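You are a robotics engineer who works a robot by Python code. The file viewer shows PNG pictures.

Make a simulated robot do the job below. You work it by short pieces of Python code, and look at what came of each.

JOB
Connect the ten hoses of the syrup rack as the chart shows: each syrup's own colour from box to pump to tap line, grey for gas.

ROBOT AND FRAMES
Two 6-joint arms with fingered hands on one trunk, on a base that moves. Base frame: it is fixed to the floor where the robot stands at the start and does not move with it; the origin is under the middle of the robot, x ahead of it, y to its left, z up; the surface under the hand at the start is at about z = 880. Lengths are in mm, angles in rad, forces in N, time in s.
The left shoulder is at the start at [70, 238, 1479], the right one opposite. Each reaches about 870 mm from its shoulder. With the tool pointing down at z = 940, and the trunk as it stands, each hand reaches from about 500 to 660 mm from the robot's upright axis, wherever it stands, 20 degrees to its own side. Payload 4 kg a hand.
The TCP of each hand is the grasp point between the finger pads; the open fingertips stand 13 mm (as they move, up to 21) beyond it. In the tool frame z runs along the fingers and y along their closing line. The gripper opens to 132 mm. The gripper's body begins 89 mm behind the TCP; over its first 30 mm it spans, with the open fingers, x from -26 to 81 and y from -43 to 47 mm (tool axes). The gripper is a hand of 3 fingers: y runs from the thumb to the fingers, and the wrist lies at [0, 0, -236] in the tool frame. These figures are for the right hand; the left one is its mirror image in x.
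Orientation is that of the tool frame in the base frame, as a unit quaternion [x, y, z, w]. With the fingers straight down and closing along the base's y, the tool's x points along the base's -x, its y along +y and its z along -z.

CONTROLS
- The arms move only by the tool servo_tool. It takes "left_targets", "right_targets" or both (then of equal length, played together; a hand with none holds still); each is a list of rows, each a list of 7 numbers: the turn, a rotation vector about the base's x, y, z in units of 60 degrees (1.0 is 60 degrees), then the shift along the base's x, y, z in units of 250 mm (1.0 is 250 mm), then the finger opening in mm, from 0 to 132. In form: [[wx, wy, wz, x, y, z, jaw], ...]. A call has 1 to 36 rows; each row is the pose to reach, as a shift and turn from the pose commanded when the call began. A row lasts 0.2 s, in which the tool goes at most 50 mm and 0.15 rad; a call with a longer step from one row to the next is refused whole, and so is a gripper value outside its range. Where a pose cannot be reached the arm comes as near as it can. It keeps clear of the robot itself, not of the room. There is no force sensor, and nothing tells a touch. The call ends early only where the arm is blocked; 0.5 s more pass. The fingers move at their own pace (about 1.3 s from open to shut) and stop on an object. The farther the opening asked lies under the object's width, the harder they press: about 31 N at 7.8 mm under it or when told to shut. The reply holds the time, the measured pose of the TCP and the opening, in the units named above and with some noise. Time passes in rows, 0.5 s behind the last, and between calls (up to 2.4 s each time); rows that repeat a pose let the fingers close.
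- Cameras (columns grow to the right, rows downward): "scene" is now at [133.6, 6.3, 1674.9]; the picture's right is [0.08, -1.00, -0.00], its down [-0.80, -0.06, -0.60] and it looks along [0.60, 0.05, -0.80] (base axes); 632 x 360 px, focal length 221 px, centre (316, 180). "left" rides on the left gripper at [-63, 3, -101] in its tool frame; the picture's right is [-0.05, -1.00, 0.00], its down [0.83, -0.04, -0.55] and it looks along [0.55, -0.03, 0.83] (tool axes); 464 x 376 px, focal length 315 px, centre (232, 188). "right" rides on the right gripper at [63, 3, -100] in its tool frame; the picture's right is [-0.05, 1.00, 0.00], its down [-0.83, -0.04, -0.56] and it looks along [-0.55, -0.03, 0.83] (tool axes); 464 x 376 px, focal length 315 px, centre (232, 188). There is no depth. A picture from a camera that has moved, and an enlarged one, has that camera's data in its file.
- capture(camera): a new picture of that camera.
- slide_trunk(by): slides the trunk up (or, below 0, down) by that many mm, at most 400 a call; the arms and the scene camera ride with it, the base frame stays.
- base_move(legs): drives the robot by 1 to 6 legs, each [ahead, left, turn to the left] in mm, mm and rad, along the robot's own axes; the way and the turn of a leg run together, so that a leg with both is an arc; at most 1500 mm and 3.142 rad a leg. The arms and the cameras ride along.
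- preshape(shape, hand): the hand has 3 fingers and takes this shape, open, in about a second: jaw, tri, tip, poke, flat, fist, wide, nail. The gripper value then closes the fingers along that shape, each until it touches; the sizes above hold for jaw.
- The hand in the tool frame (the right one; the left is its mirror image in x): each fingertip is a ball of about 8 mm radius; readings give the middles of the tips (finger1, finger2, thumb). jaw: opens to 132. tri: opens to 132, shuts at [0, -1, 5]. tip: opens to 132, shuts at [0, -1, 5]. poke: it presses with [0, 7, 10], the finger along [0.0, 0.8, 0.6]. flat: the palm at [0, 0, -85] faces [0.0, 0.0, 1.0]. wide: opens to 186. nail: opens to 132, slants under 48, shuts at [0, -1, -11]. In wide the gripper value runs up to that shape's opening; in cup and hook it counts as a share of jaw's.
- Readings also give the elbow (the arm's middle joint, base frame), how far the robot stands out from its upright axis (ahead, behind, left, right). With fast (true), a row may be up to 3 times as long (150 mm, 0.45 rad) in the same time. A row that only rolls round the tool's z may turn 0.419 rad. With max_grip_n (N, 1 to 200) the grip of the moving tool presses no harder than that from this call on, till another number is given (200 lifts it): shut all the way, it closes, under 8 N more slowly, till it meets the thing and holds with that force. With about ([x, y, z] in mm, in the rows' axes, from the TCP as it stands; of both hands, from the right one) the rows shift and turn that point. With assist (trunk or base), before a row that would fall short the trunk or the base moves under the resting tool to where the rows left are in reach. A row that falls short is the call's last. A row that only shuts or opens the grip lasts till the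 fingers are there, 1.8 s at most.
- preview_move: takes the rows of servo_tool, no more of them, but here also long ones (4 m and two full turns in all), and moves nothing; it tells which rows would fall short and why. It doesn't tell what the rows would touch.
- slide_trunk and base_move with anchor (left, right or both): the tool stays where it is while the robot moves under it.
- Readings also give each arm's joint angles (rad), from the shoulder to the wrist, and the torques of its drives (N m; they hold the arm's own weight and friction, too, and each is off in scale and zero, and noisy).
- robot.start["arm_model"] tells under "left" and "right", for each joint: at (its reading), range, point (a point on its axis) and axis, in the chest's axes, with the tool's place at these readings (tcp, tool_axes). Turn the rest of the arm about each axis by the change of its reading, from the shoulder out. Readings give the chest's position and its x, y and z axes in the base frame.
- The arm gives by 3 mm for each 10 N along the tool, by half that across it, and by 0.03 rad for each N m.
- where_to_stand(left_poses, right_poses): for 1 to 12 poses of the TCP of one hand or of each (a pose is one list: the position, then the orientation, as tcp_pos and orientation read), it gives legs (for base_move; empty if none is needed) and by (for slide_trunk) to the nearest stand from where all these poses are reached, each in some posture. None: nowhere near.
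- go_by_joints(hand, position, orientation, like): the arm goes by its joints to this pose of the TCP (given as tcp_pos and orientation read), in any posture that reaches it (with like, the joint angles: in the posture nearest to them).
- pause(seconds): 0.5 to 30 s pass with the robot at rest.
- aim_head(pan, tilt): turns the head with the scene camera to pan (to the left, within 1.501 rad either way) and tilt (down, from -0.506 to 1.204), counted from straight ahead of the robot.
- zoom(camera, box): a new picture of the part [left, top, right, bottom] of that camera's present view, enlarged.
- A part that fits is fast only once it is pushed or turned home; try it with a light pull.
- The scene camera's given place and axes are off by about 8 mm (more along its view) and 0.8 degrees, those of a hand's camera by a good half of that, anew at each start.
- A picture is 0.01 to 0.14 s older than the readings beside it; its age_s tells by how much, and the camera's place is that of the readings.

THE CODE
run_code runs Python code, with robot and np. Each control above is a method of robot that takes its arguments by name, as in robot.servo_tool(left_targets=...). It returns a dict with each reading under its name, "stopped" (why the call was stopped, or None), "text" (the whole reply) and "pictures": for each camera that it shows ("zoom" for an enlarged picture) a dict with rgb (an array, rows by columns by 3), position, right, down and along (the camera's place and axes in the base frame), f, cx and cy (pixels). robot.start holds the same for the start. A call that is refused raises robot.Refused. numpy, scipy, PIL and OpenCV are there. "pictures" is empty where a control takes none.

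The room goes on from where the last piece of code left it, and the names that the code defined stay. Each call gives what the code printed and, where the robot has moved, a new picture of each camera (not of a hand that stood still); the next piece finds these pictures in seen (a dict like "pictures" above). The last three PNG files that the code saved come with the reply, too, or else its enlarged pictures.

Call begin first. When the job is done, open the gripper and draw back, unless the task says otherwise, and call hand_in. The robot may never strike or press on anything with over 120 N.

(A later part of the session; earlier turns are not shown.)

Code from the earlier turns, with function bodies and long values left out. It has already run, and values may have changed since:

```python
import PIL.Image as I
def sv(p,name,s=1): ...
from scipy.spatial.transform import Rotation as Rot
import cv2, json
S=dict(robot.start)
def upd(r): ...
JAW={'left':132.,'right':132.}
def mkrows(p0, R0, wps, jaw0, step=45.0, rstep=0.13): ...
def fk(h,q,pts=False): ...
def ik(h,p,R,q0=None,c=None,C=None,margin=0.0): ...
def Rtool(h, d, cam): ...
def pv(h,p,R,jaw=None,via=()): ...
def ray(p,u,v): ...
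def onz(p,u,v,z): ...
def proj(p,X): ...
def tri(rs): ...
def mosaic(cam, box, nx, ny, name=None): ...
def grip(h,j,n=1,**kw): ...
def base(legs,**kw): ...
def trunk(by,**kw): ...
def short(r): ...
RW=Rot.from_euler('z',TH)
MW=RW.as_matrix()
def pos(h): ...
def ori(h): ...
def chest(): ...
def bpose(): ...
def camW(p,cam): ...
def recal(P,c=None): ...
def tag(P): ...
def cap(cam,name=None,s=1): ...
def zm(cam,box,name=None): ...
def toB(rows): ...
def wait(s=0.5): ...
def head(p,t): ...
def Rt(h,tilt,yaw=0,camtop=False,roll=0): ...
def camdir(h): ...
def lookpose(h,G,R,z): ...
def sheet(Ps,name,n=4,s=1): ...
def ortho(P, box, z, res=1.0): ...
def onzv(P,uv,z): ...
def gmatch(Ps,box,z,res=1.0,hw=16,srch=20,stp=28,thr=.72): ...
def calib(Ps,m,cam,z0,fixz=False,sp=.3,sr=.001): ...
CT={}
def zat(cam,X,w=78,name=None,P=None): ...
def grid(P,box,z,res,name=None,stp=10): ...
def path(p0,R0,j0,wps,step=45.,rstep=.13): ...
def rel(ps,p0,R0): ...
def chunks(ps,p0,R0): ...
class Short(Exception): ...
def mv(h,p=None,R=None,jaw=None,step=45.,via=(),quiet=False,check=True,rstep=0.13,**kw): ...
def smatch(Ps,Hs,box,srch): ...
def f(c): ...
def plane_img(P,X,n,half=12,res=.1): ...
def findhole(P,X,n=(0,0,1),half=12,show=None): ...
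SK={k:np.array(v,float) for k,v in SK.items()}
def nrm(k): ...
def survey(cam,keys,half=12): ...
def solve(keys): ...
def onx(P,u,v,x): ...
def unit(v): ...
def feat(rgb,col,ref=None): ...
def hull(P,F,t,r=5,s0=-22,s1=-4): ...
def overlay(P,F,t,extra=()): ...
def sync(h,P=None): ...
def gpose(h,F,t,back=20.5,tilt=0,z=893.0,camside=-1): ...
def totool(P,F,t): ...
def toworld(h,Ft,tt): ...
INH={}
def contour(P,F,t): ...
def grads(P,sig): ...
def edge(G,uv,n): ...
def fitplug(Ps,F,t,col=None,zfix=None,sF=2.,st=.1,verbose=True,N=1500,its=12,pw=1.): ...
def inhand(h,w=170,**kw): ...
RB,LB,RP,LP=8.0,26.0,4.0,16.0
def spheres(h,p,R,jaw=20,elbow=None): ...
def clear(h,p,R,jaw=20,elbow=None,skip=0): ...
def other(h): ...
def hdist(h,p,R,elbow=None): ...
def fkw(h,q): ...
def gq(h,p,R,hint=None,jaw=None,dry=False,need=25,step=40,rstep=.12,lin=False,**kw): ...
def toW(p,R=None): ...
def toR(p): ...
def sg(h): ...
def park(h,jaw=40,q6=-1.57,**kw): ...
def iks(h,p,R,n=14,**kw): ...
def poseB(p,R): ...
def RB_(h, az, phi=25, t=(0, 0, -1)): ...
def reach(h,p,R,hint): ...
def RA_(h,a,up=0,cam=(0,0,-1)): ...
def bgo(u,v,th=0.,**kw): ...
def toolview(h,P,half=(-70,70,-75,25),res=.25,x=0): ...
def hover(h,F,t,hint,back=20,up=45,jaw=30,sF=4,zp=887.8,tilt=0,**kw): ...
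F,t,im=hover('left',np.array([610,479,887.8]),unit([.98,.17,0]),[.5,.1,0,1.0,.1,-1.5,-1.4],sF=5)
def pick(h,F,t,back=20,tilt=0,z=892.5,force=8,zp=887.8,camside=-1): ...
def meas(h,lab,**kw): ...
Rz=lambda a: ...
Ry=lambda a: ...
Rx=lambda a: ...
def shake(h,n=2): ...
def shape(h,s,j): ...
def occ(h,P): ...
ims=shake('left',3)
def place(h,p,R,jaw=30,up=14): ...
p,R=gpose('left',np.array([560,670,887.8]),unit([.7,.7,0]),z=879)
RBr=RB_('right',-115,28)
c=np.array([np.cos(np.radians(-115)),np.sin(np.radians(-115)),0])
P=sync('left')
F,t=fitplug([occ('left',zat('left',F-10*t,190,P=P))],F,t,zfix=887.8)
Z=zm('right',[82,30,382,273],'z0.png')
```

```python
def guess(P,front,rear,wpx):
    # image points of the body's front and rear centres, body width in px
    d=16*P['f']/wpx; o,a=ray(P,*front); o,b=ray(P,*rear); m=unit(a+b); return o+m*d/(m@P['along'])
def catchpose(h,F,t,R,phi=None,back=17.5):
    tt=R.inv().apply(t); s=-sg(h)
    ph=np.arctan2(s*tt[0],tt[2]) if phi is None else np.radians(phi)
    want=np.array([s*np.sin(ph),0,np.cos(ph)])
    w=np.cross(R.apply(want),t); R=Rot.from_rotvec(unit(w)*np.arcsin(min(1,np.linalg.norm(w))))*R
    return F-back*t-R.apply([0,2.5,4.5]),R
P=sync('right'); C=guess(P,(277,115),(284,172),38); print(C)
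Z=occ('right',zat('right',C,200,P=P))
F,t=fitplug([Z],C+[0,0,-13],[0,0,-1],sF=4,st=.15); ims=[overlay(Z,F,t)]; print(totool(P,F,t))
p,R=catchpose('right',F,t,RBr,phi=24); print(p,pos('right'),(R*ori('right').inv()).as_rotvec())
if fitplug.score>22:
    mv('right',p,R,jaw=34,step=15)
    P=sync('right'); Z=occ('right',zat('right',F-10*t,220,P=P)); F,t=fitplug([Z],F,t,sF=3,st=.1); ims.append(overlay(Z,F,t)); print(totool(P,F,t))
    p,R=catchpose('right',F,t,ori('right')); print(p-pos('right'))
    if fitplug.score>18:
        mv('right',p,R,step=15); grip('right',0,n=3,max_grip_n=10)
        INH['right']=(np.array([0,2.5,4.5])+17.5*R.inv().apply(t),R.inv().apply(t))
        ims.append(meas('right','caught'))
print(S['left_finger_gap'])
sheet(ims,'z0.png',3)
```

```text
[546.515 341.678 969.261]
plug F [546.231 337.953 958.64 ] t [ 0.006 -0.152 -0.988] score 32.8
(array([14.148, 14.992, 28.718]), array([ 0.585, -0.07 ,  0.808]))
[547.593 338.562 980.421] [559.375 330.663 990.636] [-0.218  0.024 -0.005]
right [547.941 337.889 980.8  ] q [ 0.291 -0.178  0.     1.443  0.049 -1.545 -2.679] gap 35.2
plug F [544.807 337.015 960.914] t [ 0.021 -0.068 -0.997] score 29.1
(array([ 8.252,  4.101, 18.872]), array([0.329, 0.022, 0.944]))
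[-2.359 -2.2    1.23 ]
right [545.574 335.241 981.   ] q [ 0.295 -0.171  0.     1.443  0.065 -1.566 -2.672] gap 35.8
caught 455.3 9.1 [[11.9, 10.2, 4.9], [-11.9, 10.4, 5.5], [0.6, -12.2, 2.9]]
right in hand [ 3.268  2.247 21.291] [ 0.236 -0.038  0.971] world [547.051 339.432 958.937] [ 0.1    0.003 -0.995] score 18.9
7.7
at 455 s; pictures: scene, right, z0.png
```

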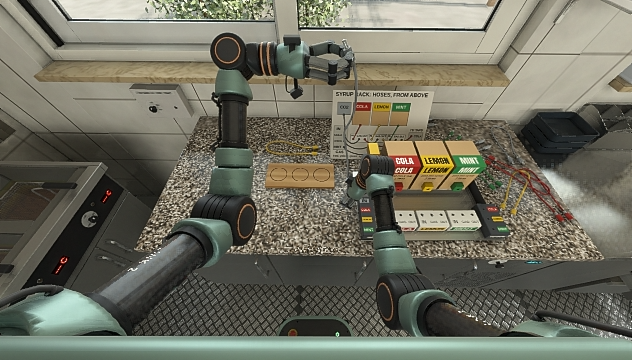

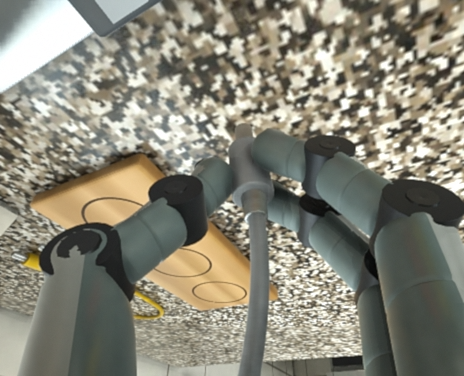

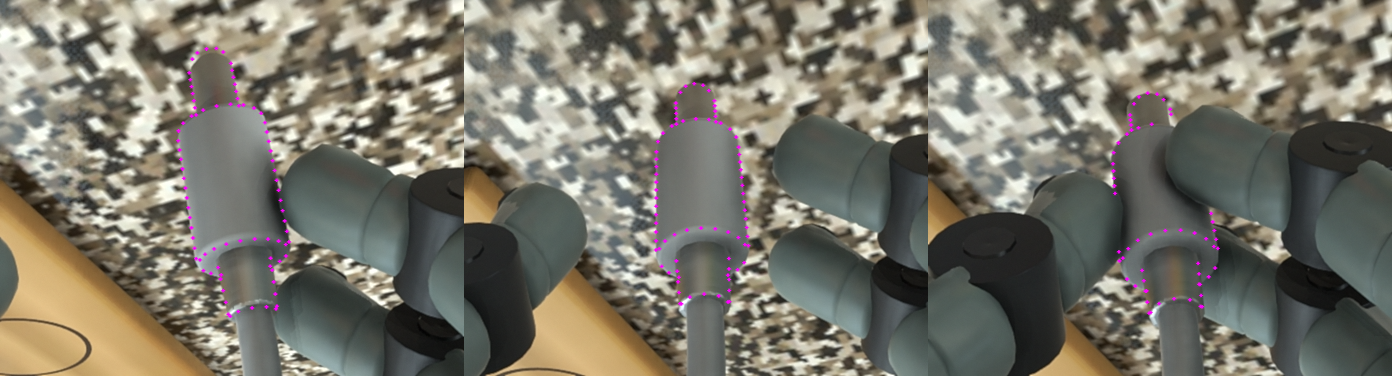

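```python
mv('left',[570,520,1330],step=35,quiet=True)
p,R=gpose('left',np.array([560,690,887.8]),unit([.3,.95,0]),z=895)
gq('left',p,R,hint=[.4,0,0,1.1,0,-1.5,-.3],need=3,step=35); print(S['left_finger_gap'])
mv('left',p-[0,0,14],step=7,quiet=True); grip('left',34,max_grip_n=10); mv('left',p+[0,0,70],quiet=True)
im=meas('right','held')
I.fromarray(im).save('z0.png')
```

```text
left q1 [ 0.495 -0.039  0.     0.915 -0.036 -1.41  -0.281] rows 30 clear (2.0, 'counter', 0) hands 160.9 min [553.827 517.352 895.   ] max [ 619.084  670.452 1311.868]
Traceback (most recent call last):
  File "code60", line 4, in <module>
    gq('left',p,R,hint=[.4,0,0,1.1,0,-1.5,-.3],need=3,step=35); print(S['left_finger_gap'])
    ~~^^^^^^^^^^^^^^^^^^^^^^^^^^^^^^^^^^^^^^^^^^^^^^^^^^^^^^^^
  File "code31", line 50, in gq
    if cl[0]<need or hd<15: raise Short('clearance')
                            ^^^^^^^^^^^^^^^^^^^^^^^^
Short: clearance
at 457 s; pictures: scene, left
```

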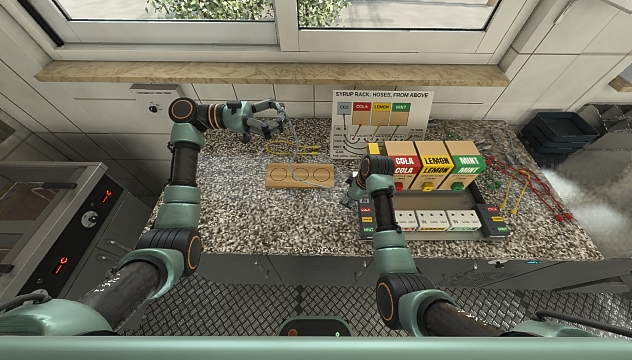

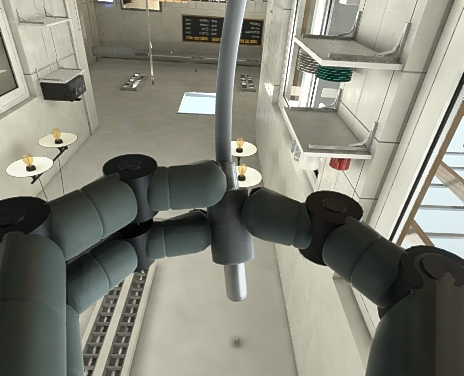

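```python
gq('left',p,R,hint=[.4,0,0,1.1,0,-1.5,-.3],need=1,step=35); print(S['left_finger_gap'],S['left_fingertips'])
Z=zm('left',[132,130,332,292])
mv('left',p-[0,0,14],step=7,quiet=True); grip('left',34,max_grip_n=10); mv('left',p+[0,0,70],quiet=True)
im=meas('right','held')
sheet([Z,im],'z0.png',2)
```

```text
left [554.796 670.074 894.8  ] q [ 0.492 -0.038  0.     0.925 -0.035 -1.415 -0.284] gap 6.1
6.1 [[-11.8, 8.3, -12.4], [12.2, 10.6, -10.0], [0.4, -14.1, -11.5]]
held 468.7 9.1 [[11.9, 11.0, 5.1], [-11.9, 10.4, 5.5], [0.6, -12.2, 2.9]]
right in hand [ 3.391  1.361 20.98 ] [ 0.245 -0.102  0.964] world [547.634 338.532 959.205] [ 0.153 -0.034 -0.988] score 20.0
at 469 s; pictures: scene, left, z0.png
```

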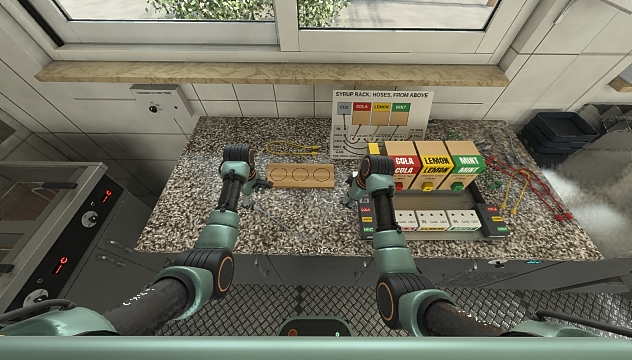

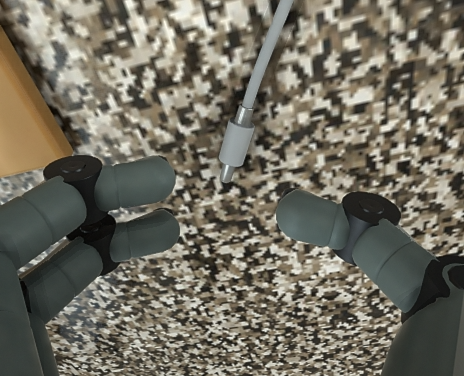

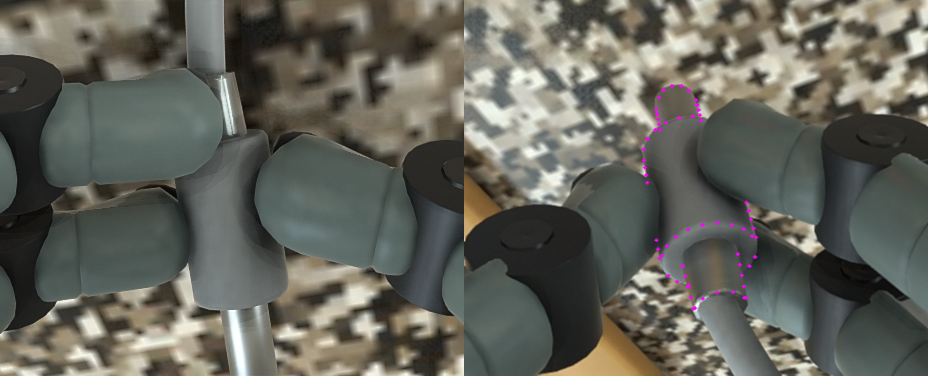

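```python
mv('left',[540,680,1000],quiet=True); shape('left','jaw',44)
RBl=RB_('left',110,30)
gq('left',[545,640,1000],RBl,hint=[.3,0,0,1.4,.4,-1.5,2.7],lin=True)
mv('right',pos('right')+[0,10,50],quiet=True)
gq('right',[590,550,1440],RA_('right',90,0,(0,0,1)),hint=[.8,-.2,0,1.4,1.4,-1.5,-.7],step=35,dry=True)
```

```text
Traceback (most recent call last):
  File "code62", line 4, in <module>
    gq('left',[545,640,1000],RBl,hint=[.3,0,0,1.4,.4,-1.5,2.7],lin=True)
    ~~^^^^^^^^^^^^^^^^^^^^^^^^^^^^^^^^^^^^^^^^^^^^^^^^^^^^^^^^^^^^^^^^^^
  File "code31", line 35, in gq
    if e>1: raise Short('no ik %s %.1f'%(q1,e))
            ^^^^^^^^^^^^^^^^^^^^^^^^^^^^^^^^^^^
Short: no ik [ 0.474  0.227  0.     0.975  0.919 -1.484  3.002] 77.4
at 473 s; pictures: scene, left
```

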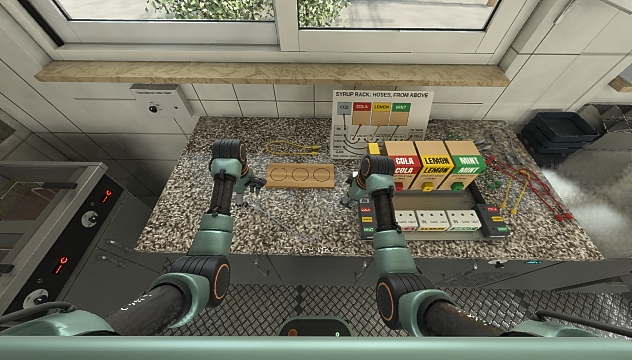

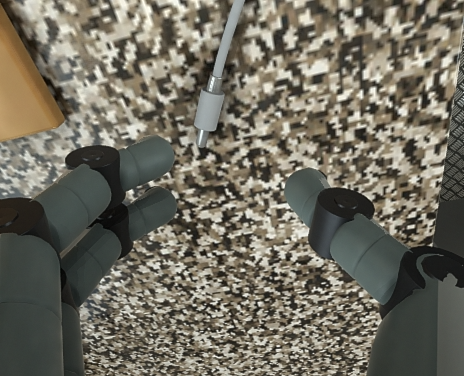

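```python
gq('left',[545,640,1000],RBl,hint=[.3,0,0,1.4,.4,-1.5,-2.7],lin=True)
mv('right',pos('right')+[0,10,50],quiet=True)
gq('right',[590,550,1440],RA_('right',90,0,(0,0,1)),hint=[.8,-.2,0,1.4,1.4,-1.5,.7],step=30,rstep=.1); wait(1)
im=meas('right','held')
I.fromarray(im).save('z0.png')
```

```text
left [ 547.271  641.32  1000.6  ] q [ 0.298  0.159  0.     1.436  0.648 -1.555 -2.777] gap 44.9
Traceback (most recent call last):
  File "code63", line 3, in <module>
    mv('right',pos('right')+[0,10,50],quiet=True)
    ~~^^^^^^^^^^^^^^^^^^^^^^^^^^^^^^^^^^^^^^^^^^^
  File "code19", line 38, in mv
    if 'every row is in reach' not in t: raise Short(t.split('\n')[0])
                                         ^^^^^^^^^^^^^^^^^^^^^^^^^^^^^
Short: right hand would fall short: row 1, 2 (row 1: the arm would meet the robot's body; short by 4.0 mm and 0.0 rad; no clear posture reaches the last pose from here; it does with the base 71.0 mm ahead and 71.0 to the left; it does with the tool turned by [-0.14, 0.227, 0.035] rad about the base axes; with assist the robot looks for a place from which the rows are in reach)
at 479 s; pictures: scene, left
```

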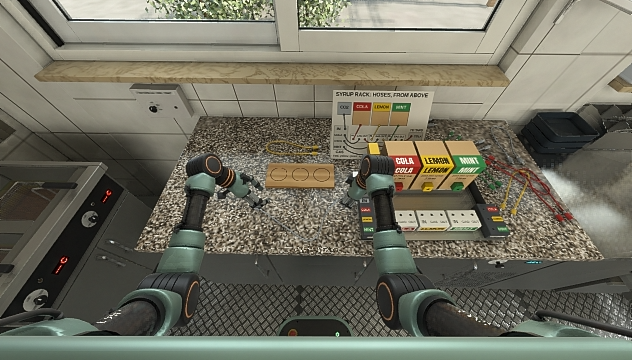

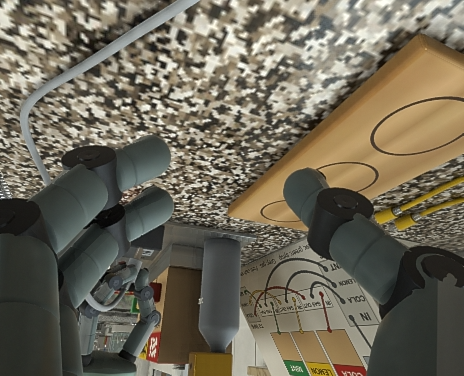

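```python
gq('right',[560,420,1080],Rtool('right',[.15,.85,-.5],[-.8,-.1,-.4]),hint=[.3,0,0,1.5,1,-1.5,-1.7],step=30,rstep=.1)
gq('right',[590,550,1440],RA_('right',90,0,(0,0,1)),hint=[.8,-.2,0,1.4,1.4,-1.5,.7],step=30,rstep=.1); wait(1)
im=meas('right','held')
I.fromarray(im).save('z0.png')
```

```text
right [ 558.927  420.303 1078.   ] q [ 0.347 -0.01   0.     1.353  1.016 -1.484 -1.915] gap 8.0
right [ 590.44   549.279 1441.7  ] q [ 0.805 -0.243  0.     1.375  1.335 -1.524  0.609] gap 7.0
held 493.3 7.0 [[12.4, 10.2, 5.1], [-11.2, 10.1, 5.0], [-0.1, -10.3, 3.0]]
right in hand [ 2.085  2.211 22.606] [ 0.169 -0.037  0.985] world [ 593.5    572.915 1441.914] [-0.037  0.985  0.171] score 17.3
at 495 s; pictures: scene, right, z0.png
```

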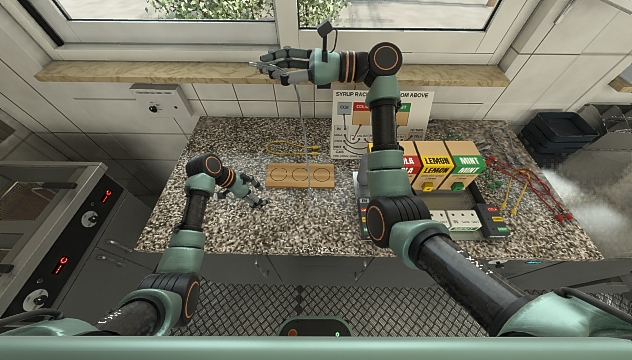

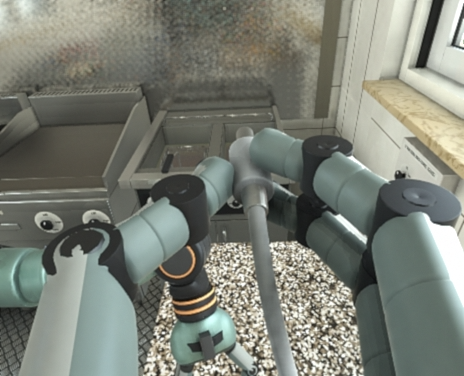

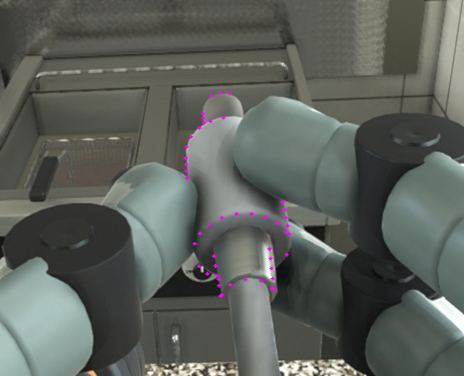

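```python
A=zm('scene',[255,170,360,230]); B=cap('left')
sv(A,'z0.png'); sv(B,'z1.png',1.5)
```

```text
at 498 s; pictures: z0.png, z1.png
```

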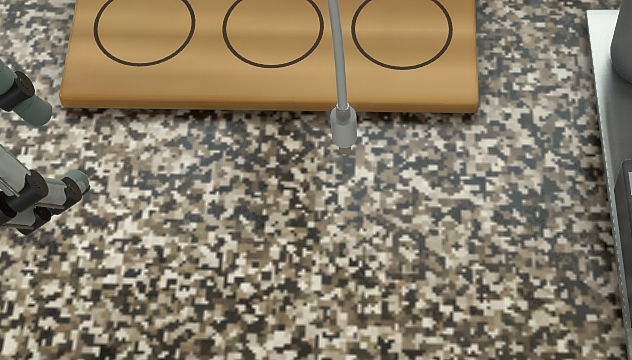

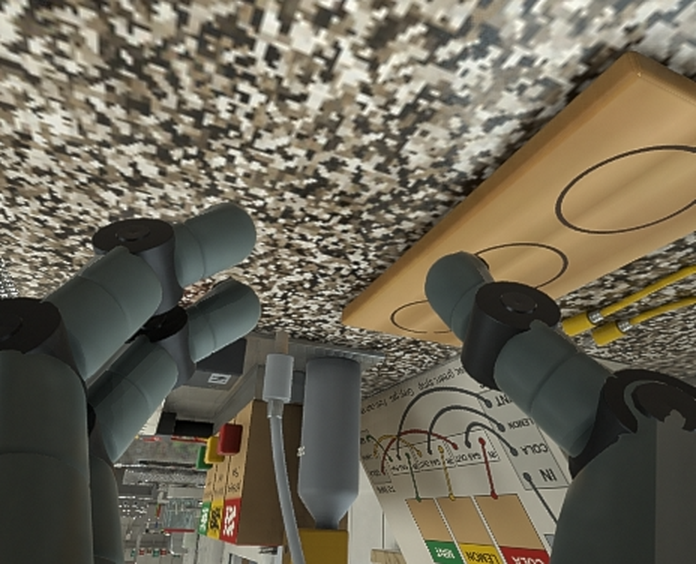

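```python
X,e=tri([ray(A,343,127),ray(B,278/1.5,377/1.5)]); print(X,e,toR(X))
Z=zm('left',[235,235,375,350]); 
im=cv2.resize(Z['rgb'][::-1,::-1],None,fx=2,fy=2,interpolation=cv2.INTER_CUBIC); I.fromarray(im).save('z0.png')
for az,ph in ((110,30),(105,35),(105,40),(110,45)):
    R=RB_('left',az,ph); p=X-R.apply([0,2.5,4.5])+[0,0,4]
    print(az,ph,reach('left',p,R,S['left_joint angles']))
```

```text
[578.171 461.807 976.676] [1.66, 1.66] [577.254   3.357 976.676]
110 30 ("row 11, 12 (row 11: the arm would meet the robot's body; short by 10.0 mm and 0.0 ", array([ 0.428, -0.245,  0.   ,  1.167,  0.254, -1.383, -2.734]))
105 35 ('OK', array([ 0.444, -0.196,  0.   ,  1.121,  0.405, -1.374, -2.853]))
105 40 ('OK', array([ 0.426, -0.162,  0.   ,  1.115,  0.526, -1.339, -2.898]))
110 45 ('OK', array([ 0.36 , -0.144,  0.   ,  1.171,  0.615, -1.261, -2.873]))
at 504 s; pictures: scene, z0.png
```

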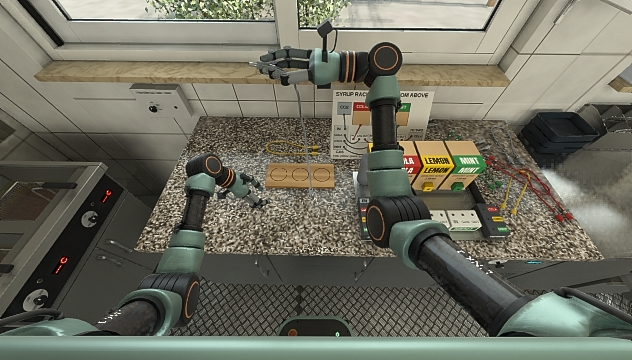

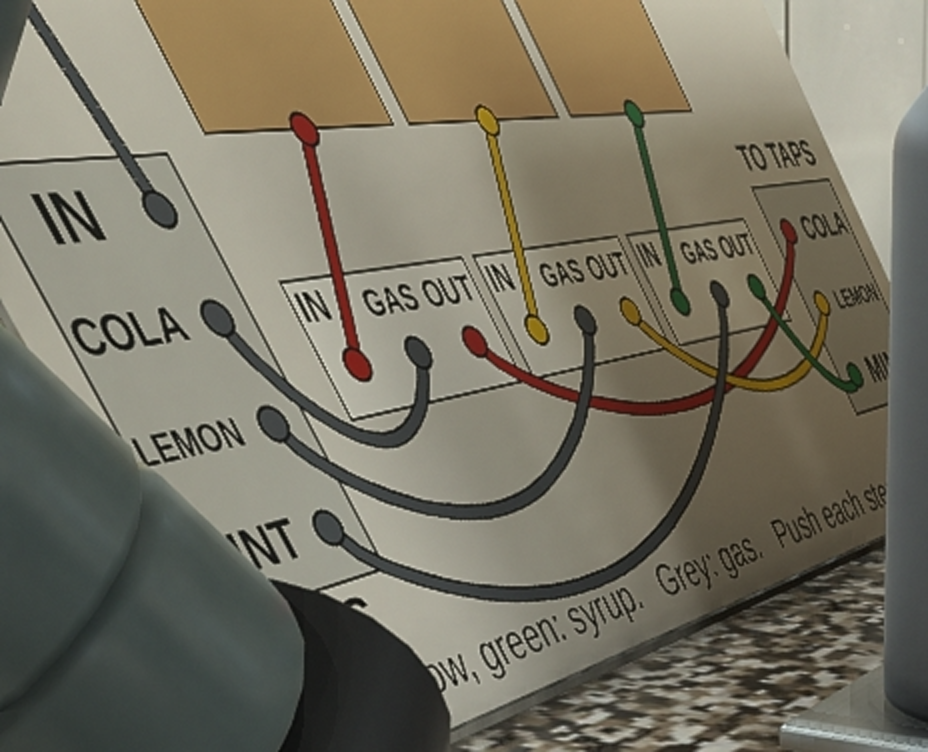

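```python
def catch(h,C,R,force=10,back=17.5,t=(0,0,-1),off=30,jaw=44):
    t=unit(t); F=np.array(C)+13*t; cd=R.apply([-sg(h),0,0]); cd=unit(cd-t*(cd@t))
    p=F-back*t-R.apply([0,2.5,4.5]); ims=[]
    if off: mv(h,p+off*cd,R,jaw=jaw,step=30,quiet=True)
    for k,(sF,st) in enumerate(((4,.12),(2.5,.08))):
        P=sync(h); Z=occ(h,zat(h,F-10*t,200,P=P)); F,t=fitplug([Z],F,t,sF=sF,st=st); ims.append(overlay(Z,F,t))
        if fitplug.score<20: sheet(ims,'z0.png',3); raise Short('poor fit')
        p=F-back*t-R.apply([0,2.5,4.5]); print(' move',p-pos(h),'t in tool',R.inv().apply(t))
        mv(h,p,R,jaw=34,step=15,quiet=True)
    grip(h,0,n=4,max_grip_n=force)
    tt=R.inv().apply(t); tt=unit([tt[0]*.65,0,tt[2]]); INH[h]=(np.array([0,2.,4.5])+back*tt,tt)
    print(S[h+'_finger_gap'],S[h+'_fingertips']); ims.append(inhand(h,w=200,sF=2,st=.13))
    sheet(ims,'z0.png',3)
catch('left',X,RB_('left',105,36))
```

```text
plug F [576.652 467.694 966.286] t [ 0.009 -0.054 -0.998] score 37.8
 move [  7.244 -22.35    4.247] t in tool [-0.543  0.005  0.84 ]
plug F [579.317 469.955 965.646] t [-0.001 -0.011 -1.   ] score 34.7
 move [ 2.369  0.618 -2.419] t in tool [-0.58   0.004  0.815]
9.1 [[-11.7, 12.4, 4.1], [12.0, 10.4, 3.8], [-0.5, -13.2, 3.5]]
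left in hand [-9.254  2.712 18.936] [-0.441  0.048  0.896] world [579.811 469.258 965.821] [ 0.002 -0.173 -0.985] score 24.4
at 520 s; pictures: scene, right, left, z0.png
```

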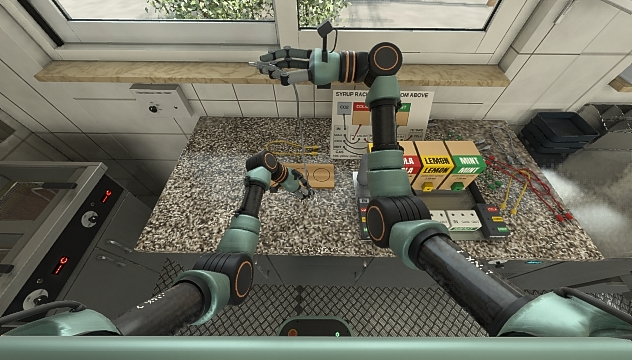

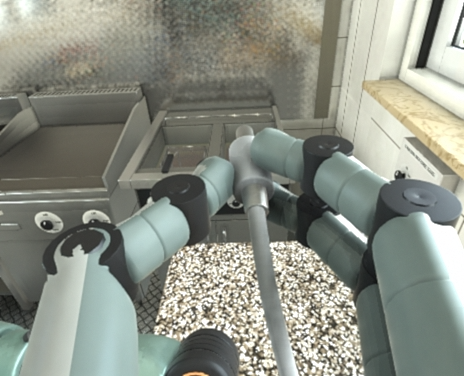

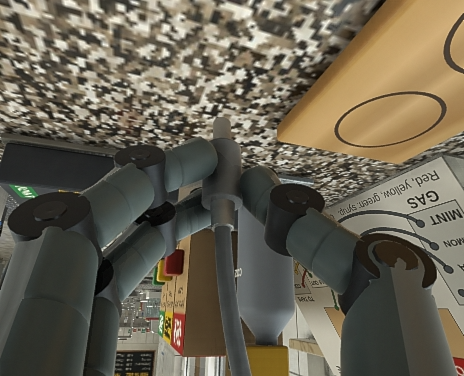

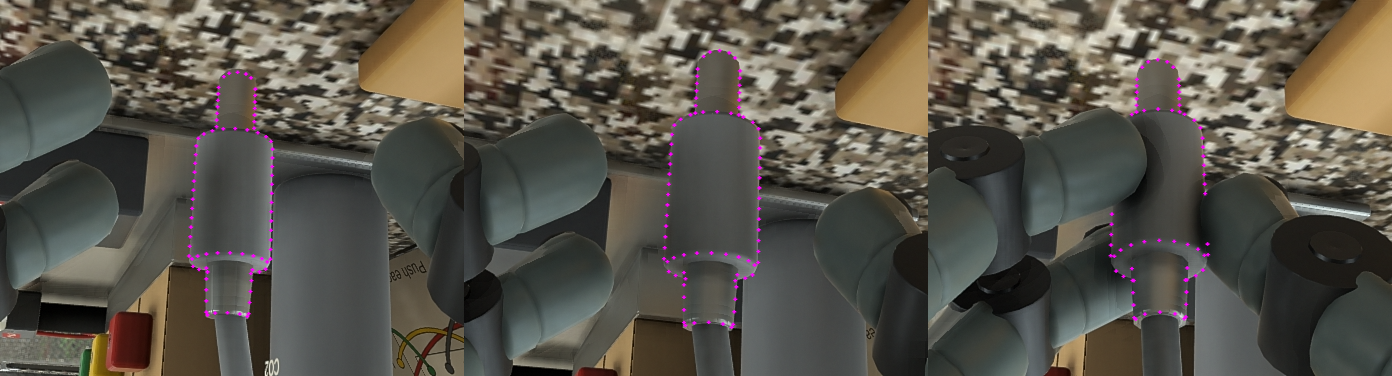

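```python
RAW={}
def upd(r):
    for k,v in r.items():
        if k!='pictures': S[k]=v; RAW[k]=v
    return r
wait(.5)
def blend(P):
    h=P['cam']; A=np.c_[P['right'],P['down'],P['along']]; Rc=Rot.from_matrix(A@CT[h][1].T); pc=P['position']-Rc.apply(CT[h][0])
    pr=MW.T@np.array(RAW[h+'_tcp_pos']); Rr=RW.inv()*Rot.from_quat(RAW[h+'_orientation'])
    if np.linalg.norm(pr-pc)>5: p,R=pc,Rc
    else: p=.55*pc+.45*pr; R=Rot.from_rotvec(.35*(Rr*Rc.inv()).as_rotvec())*Rc
    A=R.as_matrix()@CT[h][1]
    P.update(position=p+R.apply(CT[h][0]),right=A[:,0],down=A[:,1],along=A[:,2],tp=p,tR=R); return P
def tag(P): return P if P['cam']=='scene' else blend(P)
def sync(h,P=None):
    P=cap(h) if P is None else P
    S[h+'_tcp_pos']=list(MW@P['tp']); S[h+'_orientation']=list((RW*P['tR']).as_quat()); return P
RK=Rot.from_euler('z',0.009)
SK.update(gIN=np.array([567.1,226.1,928.8]),gC=np.array([526.6,225.7,928.8]),gL=np.array([486.1,225.3,928.8]),gM=np.array([445.8,225.0,928.8]))
for k,n in enumerate('CLM'):
    for j,w in enumerate(['in','gas','out']): SK[n+w]=np.array([501.8,168.9,933.7])+RK.apply([0,-116.1*k-36.35*j,0])
    SK['b'+n]=np.array([593.0,132.3,968.6])+RK.apply([0,-116.1*k,0])
def nrm(k): return RK.apply([-1.,0,0]) if k[0]=='b' else np.array([0,0,1.])
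def align(R,tt,d):
    w=np.cross(R.apply(tt),d); a=np.arctan2(np.linalg.norm(w),R.apply(tt)@d)
    return Rot.from_rotvec(unit(w)*a)*R if a>1e-6 else R
def inspose(h,X,n,R,gap):
    Ft,tt=INH[h]; R=align(R,tt,-n); return X+n*gap-R.apply(Ft+LP*tt),R
mv('left',pos('left')+[-20,110,10],step=30,quiet=True)
p,R=toW([540,-100,1230],Rtool('right',[.7,.6,-.25],[0,-.3,1]))
gq('right',p,R,hint=[.3,0,0,2,1,-1,1],step=30,rstep=.1)
mv('left',toW([520,215,1015]),RB_('left',120,20),step=30)
bgo(0,10,0)
ims=[meas('left','carried'),meas('right','carried')]
sheet(ims,'z0.png',2)
```

```text
right [ 540.145  358.043 1231.3  ] q [-0.051  0.038  0.     2.164  0.838 -1.045  1.133] gap 6.9
left [ 520.058  673.932 1016.4  ] q [ 0.223  0.159  0.     1.639  0.457 -1.672 -2.545] gap 7.1
base [-1.71   1.298 -0.003] 
carried 535.7 8.4 [[-12.0, 11.7, 4.7], [12.0, 9.3, 5.3], [0.3, -12.0, 3.4]]
left in hand [-8.569  1.336 19.651] [-0.398 -0.068  0.915] world [515.6   225.711 994.554] [ 0.025  0.085 -0.996] score 26.5
carried 535.7 7.0 [[12.0, 11.2, 5.1], [-11.9, 9.9, 5.2], [-0.1, -11.0, 3.8]]
right in hand [ 2.903  2.868 23.852] [ 0.171 -0.022  0.985] world [ 558.615  -75.73  1227.322] [ 0.763  0.639 -0.096] score 21.7
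at 539 s; pictures: scene, right, left, z0.png
```

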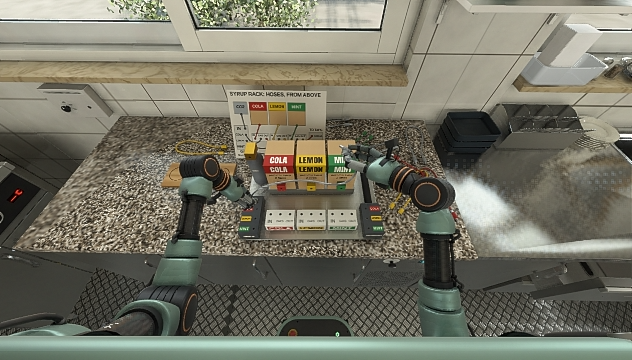

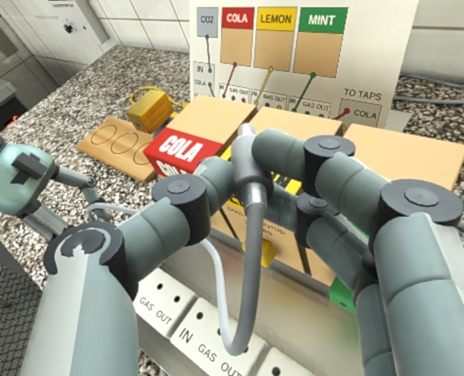

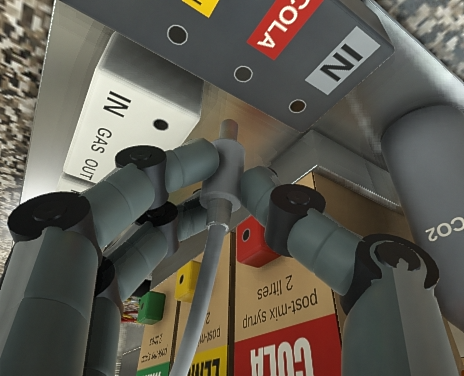

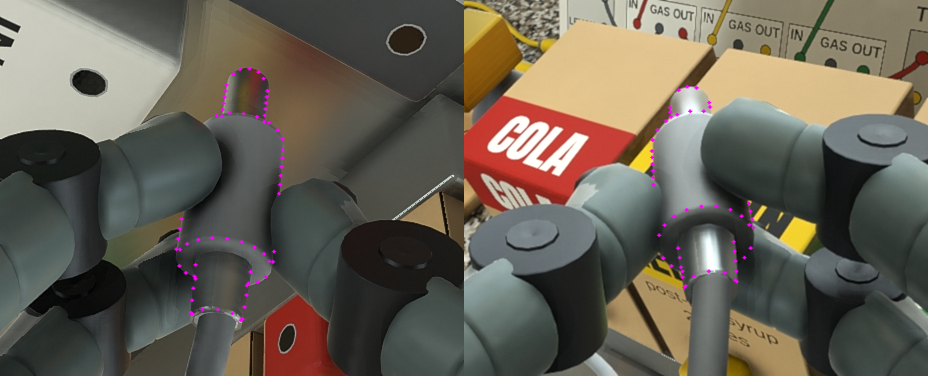

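```python
def pin_cam(P,X,f):
    # shift the camera across its ray so that the found hole lies on X
    d=unit(f['X']-P['position']); e=X-f['X']; e-=d*(e@d); Q=dict(P); Q['position']=P['position']+e; return Q,e
def crop(P,X,w,s):
    u,v=proj(P,X); l=int(u-w*.617); t=int(v-w/2); M=np.array([[s,0,-l*s+(s-1)/2],[0,s,-t*s+(s-1)/2]],float)
    Q=dict(P); Q.update(rgb=cv2.warpAffine(P['rgb'],M,(464,376),flags=cv2.INTER_CUBIC),f=P['f']*s,cx=(P['cx']-l)*s,cy=(P['cy']-t)*s); return Q
def ring(im,P,X,n,r=4.5,col=(0,255,0)):
    a=unit(np.cross(n,[.3,.5,.8]));b=np.cross(n,a)
    for k in np.linspace(0,6.28,16,endpoint=False):
        p=proj(P,X+r*(np.cos(k)*a+np.sin(k)*b)); cv2.circle(im,(int((p[0]-.5)*16),int((p[1]-.5)*16)),16,col,-1,cv2.LINE_AA,4)
    return im
def look(h,k,scene=True,half=10,sF=1.5,st=.07,name='z0.png'):
    X,n=SK[k],nrm(k); P=sync(h); F,t=toworld(h,*INH[h])
    Z=occ(h,zat(h,(X+F-30*t)/2,200,P=P))
    Zh=zat(h,X,80,P=P); f=findhole(Zh,X,n,half)
    good=f is not None and f['inl']>=28 and abs(f['r']-4.47)<.22
    print('hole',None if f is None else (f['X']-X,round(f['r'],2),f['inl']),'' if good else 'NOT USED')
    e=pin_cam(Zh,X,f)[1] if good else np.zeros(3)
    eh=(X-f['X']) if good else np.zeros(3)
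    F1,t1=fitplug([Z],F,t,sF=sF,st=st,verbose=False); INH[h]=totool(P,F1,t1)
    err=F1+LP*t1+eh-X
    print(h,'in hand',INH[h][0],INH[h][1],'score',round(fitplug.score,1),'| tip-hole',err,'tilt',t1+n)
    ims=[ring(overlay(Z,F1,t1),Z,X-eh,n)]; look.Z=Z; look.F=F1+eh; look.t=t1; look.eh=eh; look.err2=None
    if scene:
        Sx=zat('scene',X+10*n,105); fs=findhole(Sx,X,n,14)
        if fs is not None and fs['inl']>=25:
            Sx,es=pin_cam(Sx,X,fs); print(' scene hole',es,round(fs['r'],2),fs['inl'])
        Sx=crop(Sx,X+12*n,94,4); look.S=Sx
        ims+=[Sx['rgb'],ring(overlay(Sx,F1+eh,t1),Sx,X,n)]
    sheet(ims,name,3)
    return err,t1
h='left'; p,R=inspose(h,SK['gIN'],nrm('gIN'),ori(h),10); print(clear(h,p,R,10,skip=0))
mv(h,p,R,via=[(p+[0,0,25],R,None)],step=20)
err,t1=look(h,'gIN')
```

```text
(30.6, 'gas', 0)
left [569.921 227.58  974.1  ] q [ 0.407  0.162  0.     1.23   0.539 -1.511 -2.656] gap 9.3
hole (array([-1.13 , -1.036,  0.   ]), np.float64(4.48), 72) 
left in hand [-7.886  0.262 19.725] [-0.346 -0.114  0.931] score 24.5 | tip-hole [3.512 0.569 9.058] tilt [ 0.064 -0.02   0.002]
 scene hole [-0.493  1.41   0.152] 3.98 51
at 546 s; pictures: scene, left, z0.png
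```

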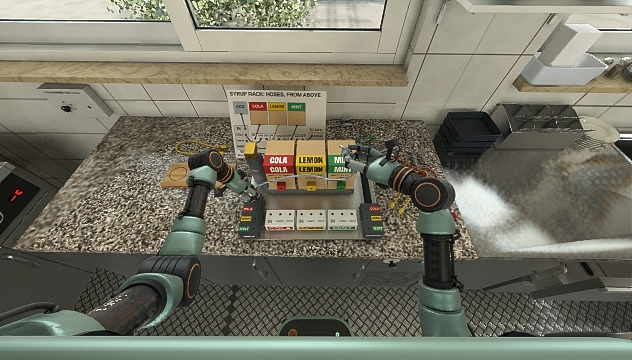

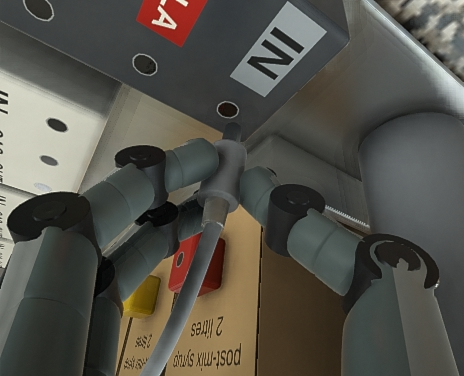

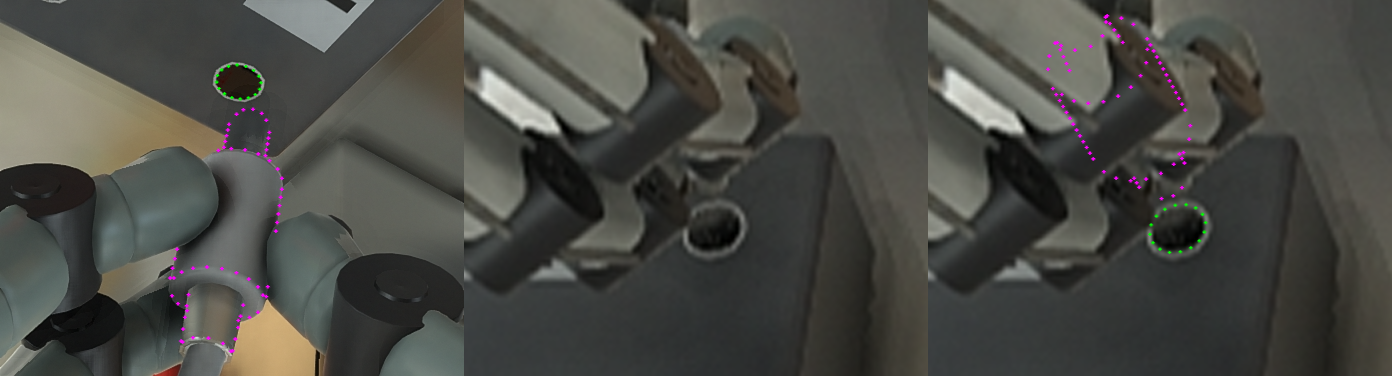

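```python
grip('left',0,n=8,max_grip_n=25); print(S['left_finger_gap'],S['left_fingertips'])
err,t1=look('left','gIN',scene=False,st=.1,sF=2)
def adjust(h,k,gap,rot=True,step=8):
    X,n=SK[k],nrm(k); Ft,tt=INH[h]
    R=align(ori(h),tt,-n) if rot else ori(h)
    p=X-look.eh+n*gap-R.apply(Ft+LP*tt)
    mv(h,p,R,step=step,quiet=True)
I.open('z0.png').save('z1.png')
adjust('left','gIN',8)
err,t1=look('left','gIN',half=7)
```

```text
7.7 [[-12.4, 10.6, 4.6], [12.2, 6.1, 3.9], [0.5, -11.6, 2.9]]
hole (array([-1.047, -1.325,  0.   ]), np.float64(4.46), 72) 
left in hand [-6.906  0.933 19.811] [-0.27  -0.125  0.955] score 23.7 | tip-hole [ 4.182 -1.451  9.722] tilt [ 0.114 -0.083  0.01 ]
hole (array([-0.582, -0.667,  0.   ]), np.float64(4.46), 70) 
left in hand [-7.276  1.801 19.138] [-0.238 -0.123  0.964] score 22.3 | tip-hole [ 0.46  -0.691  8.405] tilt [ 0.024 -0.034  0.001]
 scene hole [-0.635  1.496  0.096] 3.98 30
at 551 s; pictures: scene, left, z1.png, z0.png
```

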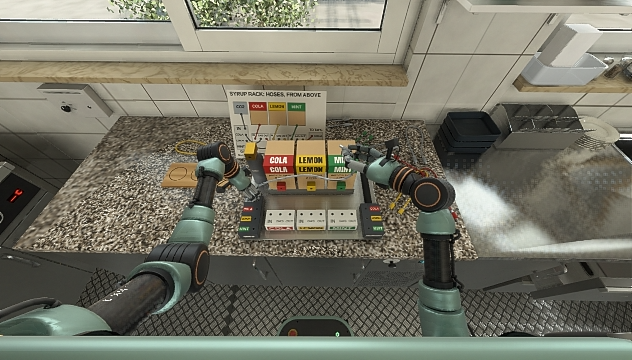

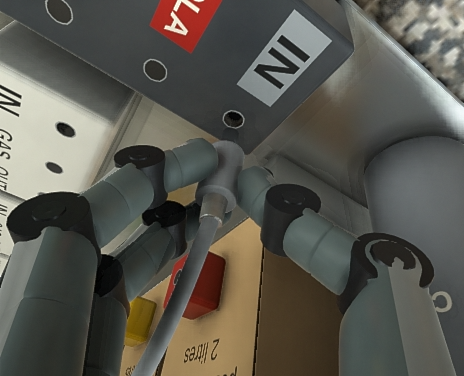

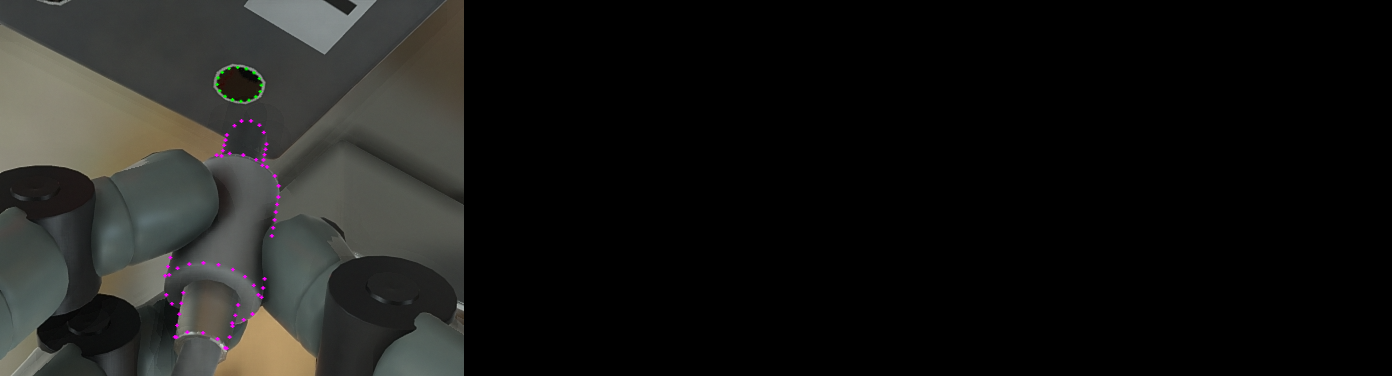

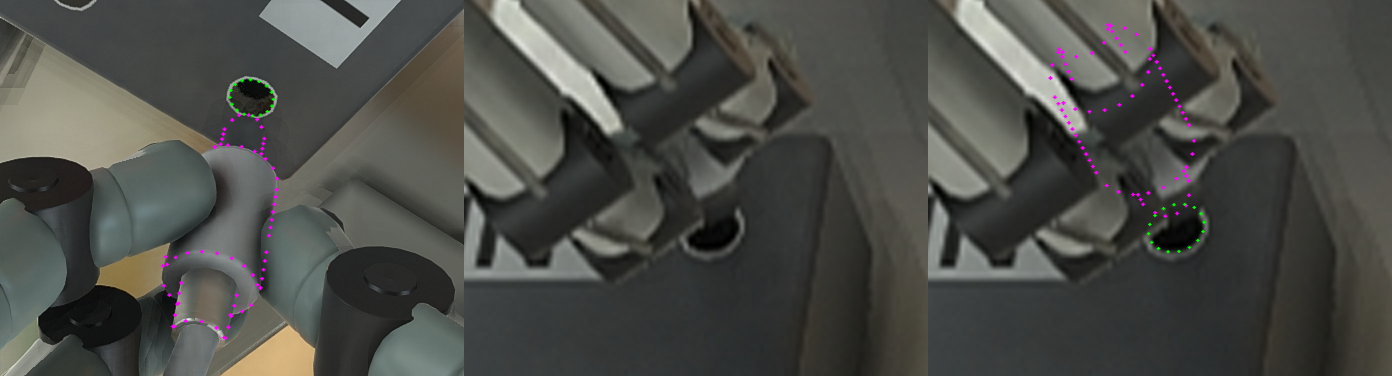

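```python
def depth(h,k,lab='',sF=2.5,st=.08):
    X,n=SK[k],nrm(k); P=sync(h); F,t=toworld(h,*INH[h]); Z=occ(h,zat(h,F-12*t,200,P=P))
    F1,t1=fitplug([Z],F,t,sF=sF,st=st,verbose=False); INH[h]=totool(P,F1,t1)
    d=F1+look.eh-X
    print(lab,'front face above socket %.1f'%(d@n),'lateral',d-(d@n)*n,'tilt',t1+n,'in hand',INH[h][0],'score',round(fitplug.score,1),S[h+'_finger_gap'],S[h+'_fingertips'],'tcp',pos(h))
    return ring(overlay(Z,F1,t1),Z,X-look.eh,n)
adjust('left','gIN',3,rot=False)
ims=[depth('left','gIN','pre')]
mv('left',pos('left')+[0,0,-9],step=3,quiet=True); ims.append(depth('left','gIN','in6'))
sheet(ims,'z0.png',2)
```

```text
pre front face above socket 19.3 lateral [-0.247  0.888  0.   ] tilt [ 0.041 -0.043  0.002] in hand [-6.878  1.027 18.733] score 24.4 6.7 [[-11.8, 11.4, 3.9], [12.0, 6.2, 3.6], [0.5, -11.6, 2.9]] tcp [569.886 226.858 967.705]
in6 front face above socket 13.7 lateral [-1.438  1.216  0.   ] tilt [ 0.044 -0.051  0.002] in hand [-7.13   1.521 17.421] score 25.2 6.9 [[-11.8, 11.4, 3.9], [12.0, 6.2, 3.6], [-0.6, -9.3, 3.6]] tcp [569.315 226.828 960.949]
at 553 s; pictures: scene, left, z0.png
```

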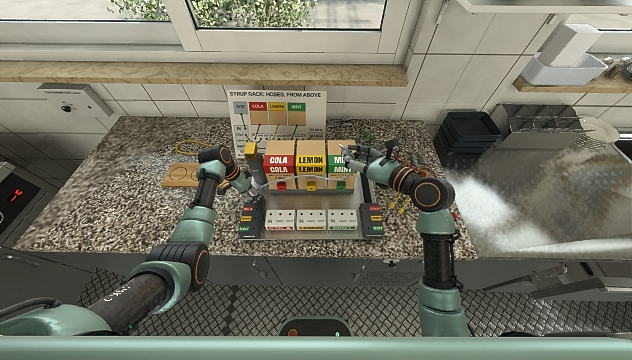

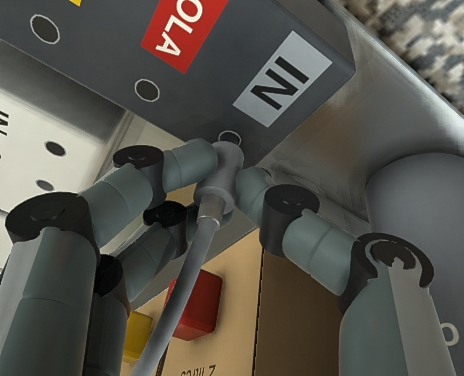

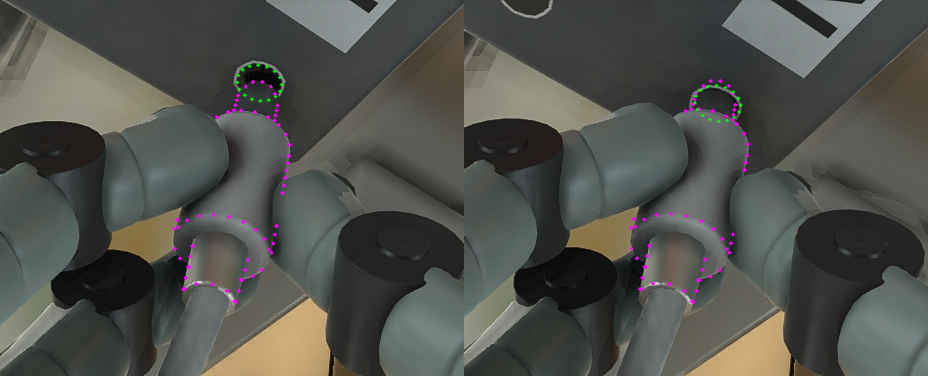

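```python
def enh(im,lo=1,hi=99):
    a,b=np.percentile(im,[lo,hi]); return (np.clip((im-a)/(b-a),0,1)**.8*255).astype(np.uint8)
Z=zat('left',SK['gIN']+[0,0,4],78); Sx=crop(zat('scene',SK['gIN'],105),SK['gIN']+[0,0,8],60,6.2)
sheet([enh(Z['rgb']),enh(Sx['rgb'])],'z0.png',2,1.3)
print(S['left_joint torques'])
```

```text
[13.66, 0.82, 0.07, 5.3, 0.15, 0.3, 0.01]
at 553 s; pictures: z0.png
```

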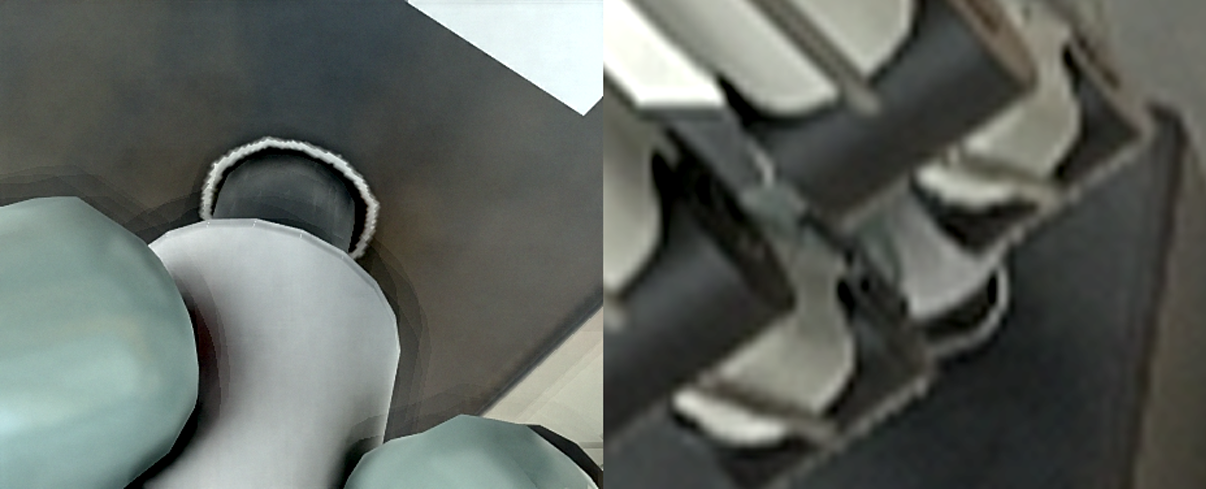

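```python
ims=[]
for d in (7,7):
    mv('left',pos('left')+[0,0,-d],step=3,quiet=True); ims.append(depth('left','gIN','push')); print(S['left_joint torques'])
sheet(ims,'z0.png',2)
```

```text
push front face above socket 7.4 lateral [-1.004  1.34   0.   ] tilt [ 0.033 -0.047  0.002] in hand [-6.925  1.692 17.693] score 21.4 8.0 [[-11.8, 11.4, 3.9], [11.9, 3.2, 4.4], [0.3, -10.3, 1.5]] tcp [569.849 227.29  954.771]
[13.17, 0.59, 0.03, 4.46, -0.19, 0.83, -0.06]
push front face above socket 3.9 lateral [-0.914  1.346  0.   ] tilt [ 0.035 -0.054  0.002] in hand [-6.8    2.256 16.953] score 21.9 8.3 [[-11.5, 12.6, 4.2], [11.9, 3.2, 4.4], [0.4, -9.8, 1.9]] tcp [570.346 227.471 950.461]
[10.86, 0.52, 0.12, 3.87, -0.31, 0.8, -0.02]
at 555 s; pictures: scene, left, z0.png
```

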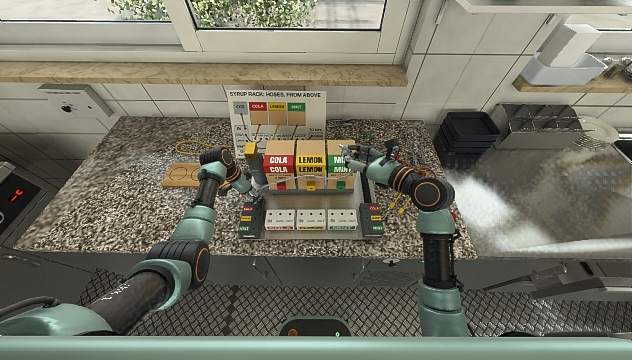

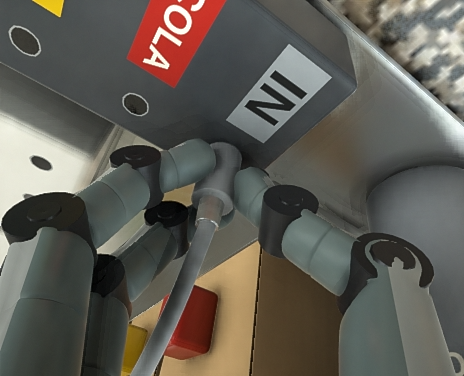

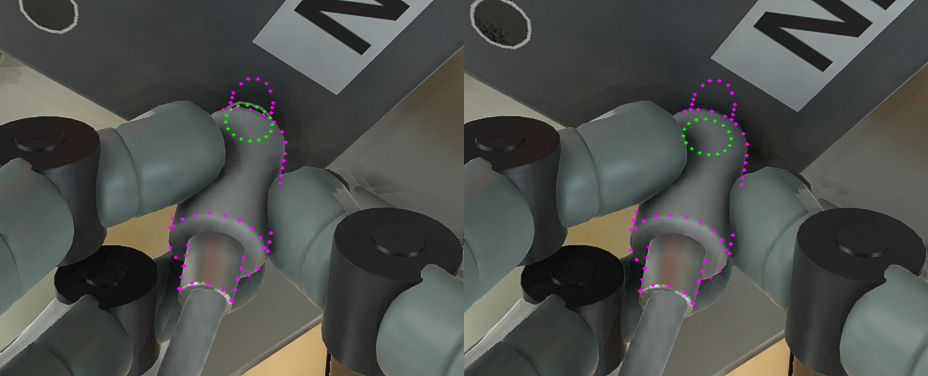

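```python
ims=[]
for d in (4,3):
    mv('left',pos('left')+[0,0,-d],step=2,quiet=True); ims.append(depth('left','gIN','push')); print(S['left_joint torques'])
sheet(ims,'z0.png',2)
```

```text
push front face above socket 1.8 lateral [-0.649  1.026  0.   ] tilt [ 0.031 -0.038  0.001] in hand [-6.988  2.237 16.772] score 20.9 8.3 [[-12.3, 11.8, 4.5], [11.9, 3.2, 4.4], [0.4, -9.8, 1.9]] tcp [570.656 226.929 948.283]
[8.58, 1.01, 0.05, 2.59, -0.43, 0.61, -0.03]
push front face above socket 1.2 lateral [-1.271  0.64   0.   ] tilt [ 0.03  -0.044  0.001] in hand [-6.485  3.342 16.353] score 21.8 9.1 [[-12.4, 13.2, 3.8], [11.9, 3.2, 4.4], [0.4, -9.8, 1.9]] tcp [570.706 227.376 946.977]
[7.28, 0.67, 0.11, 0.87, -0.84, 0.89, -0.05]
at 558 s; pictures: scene, z0.png
```

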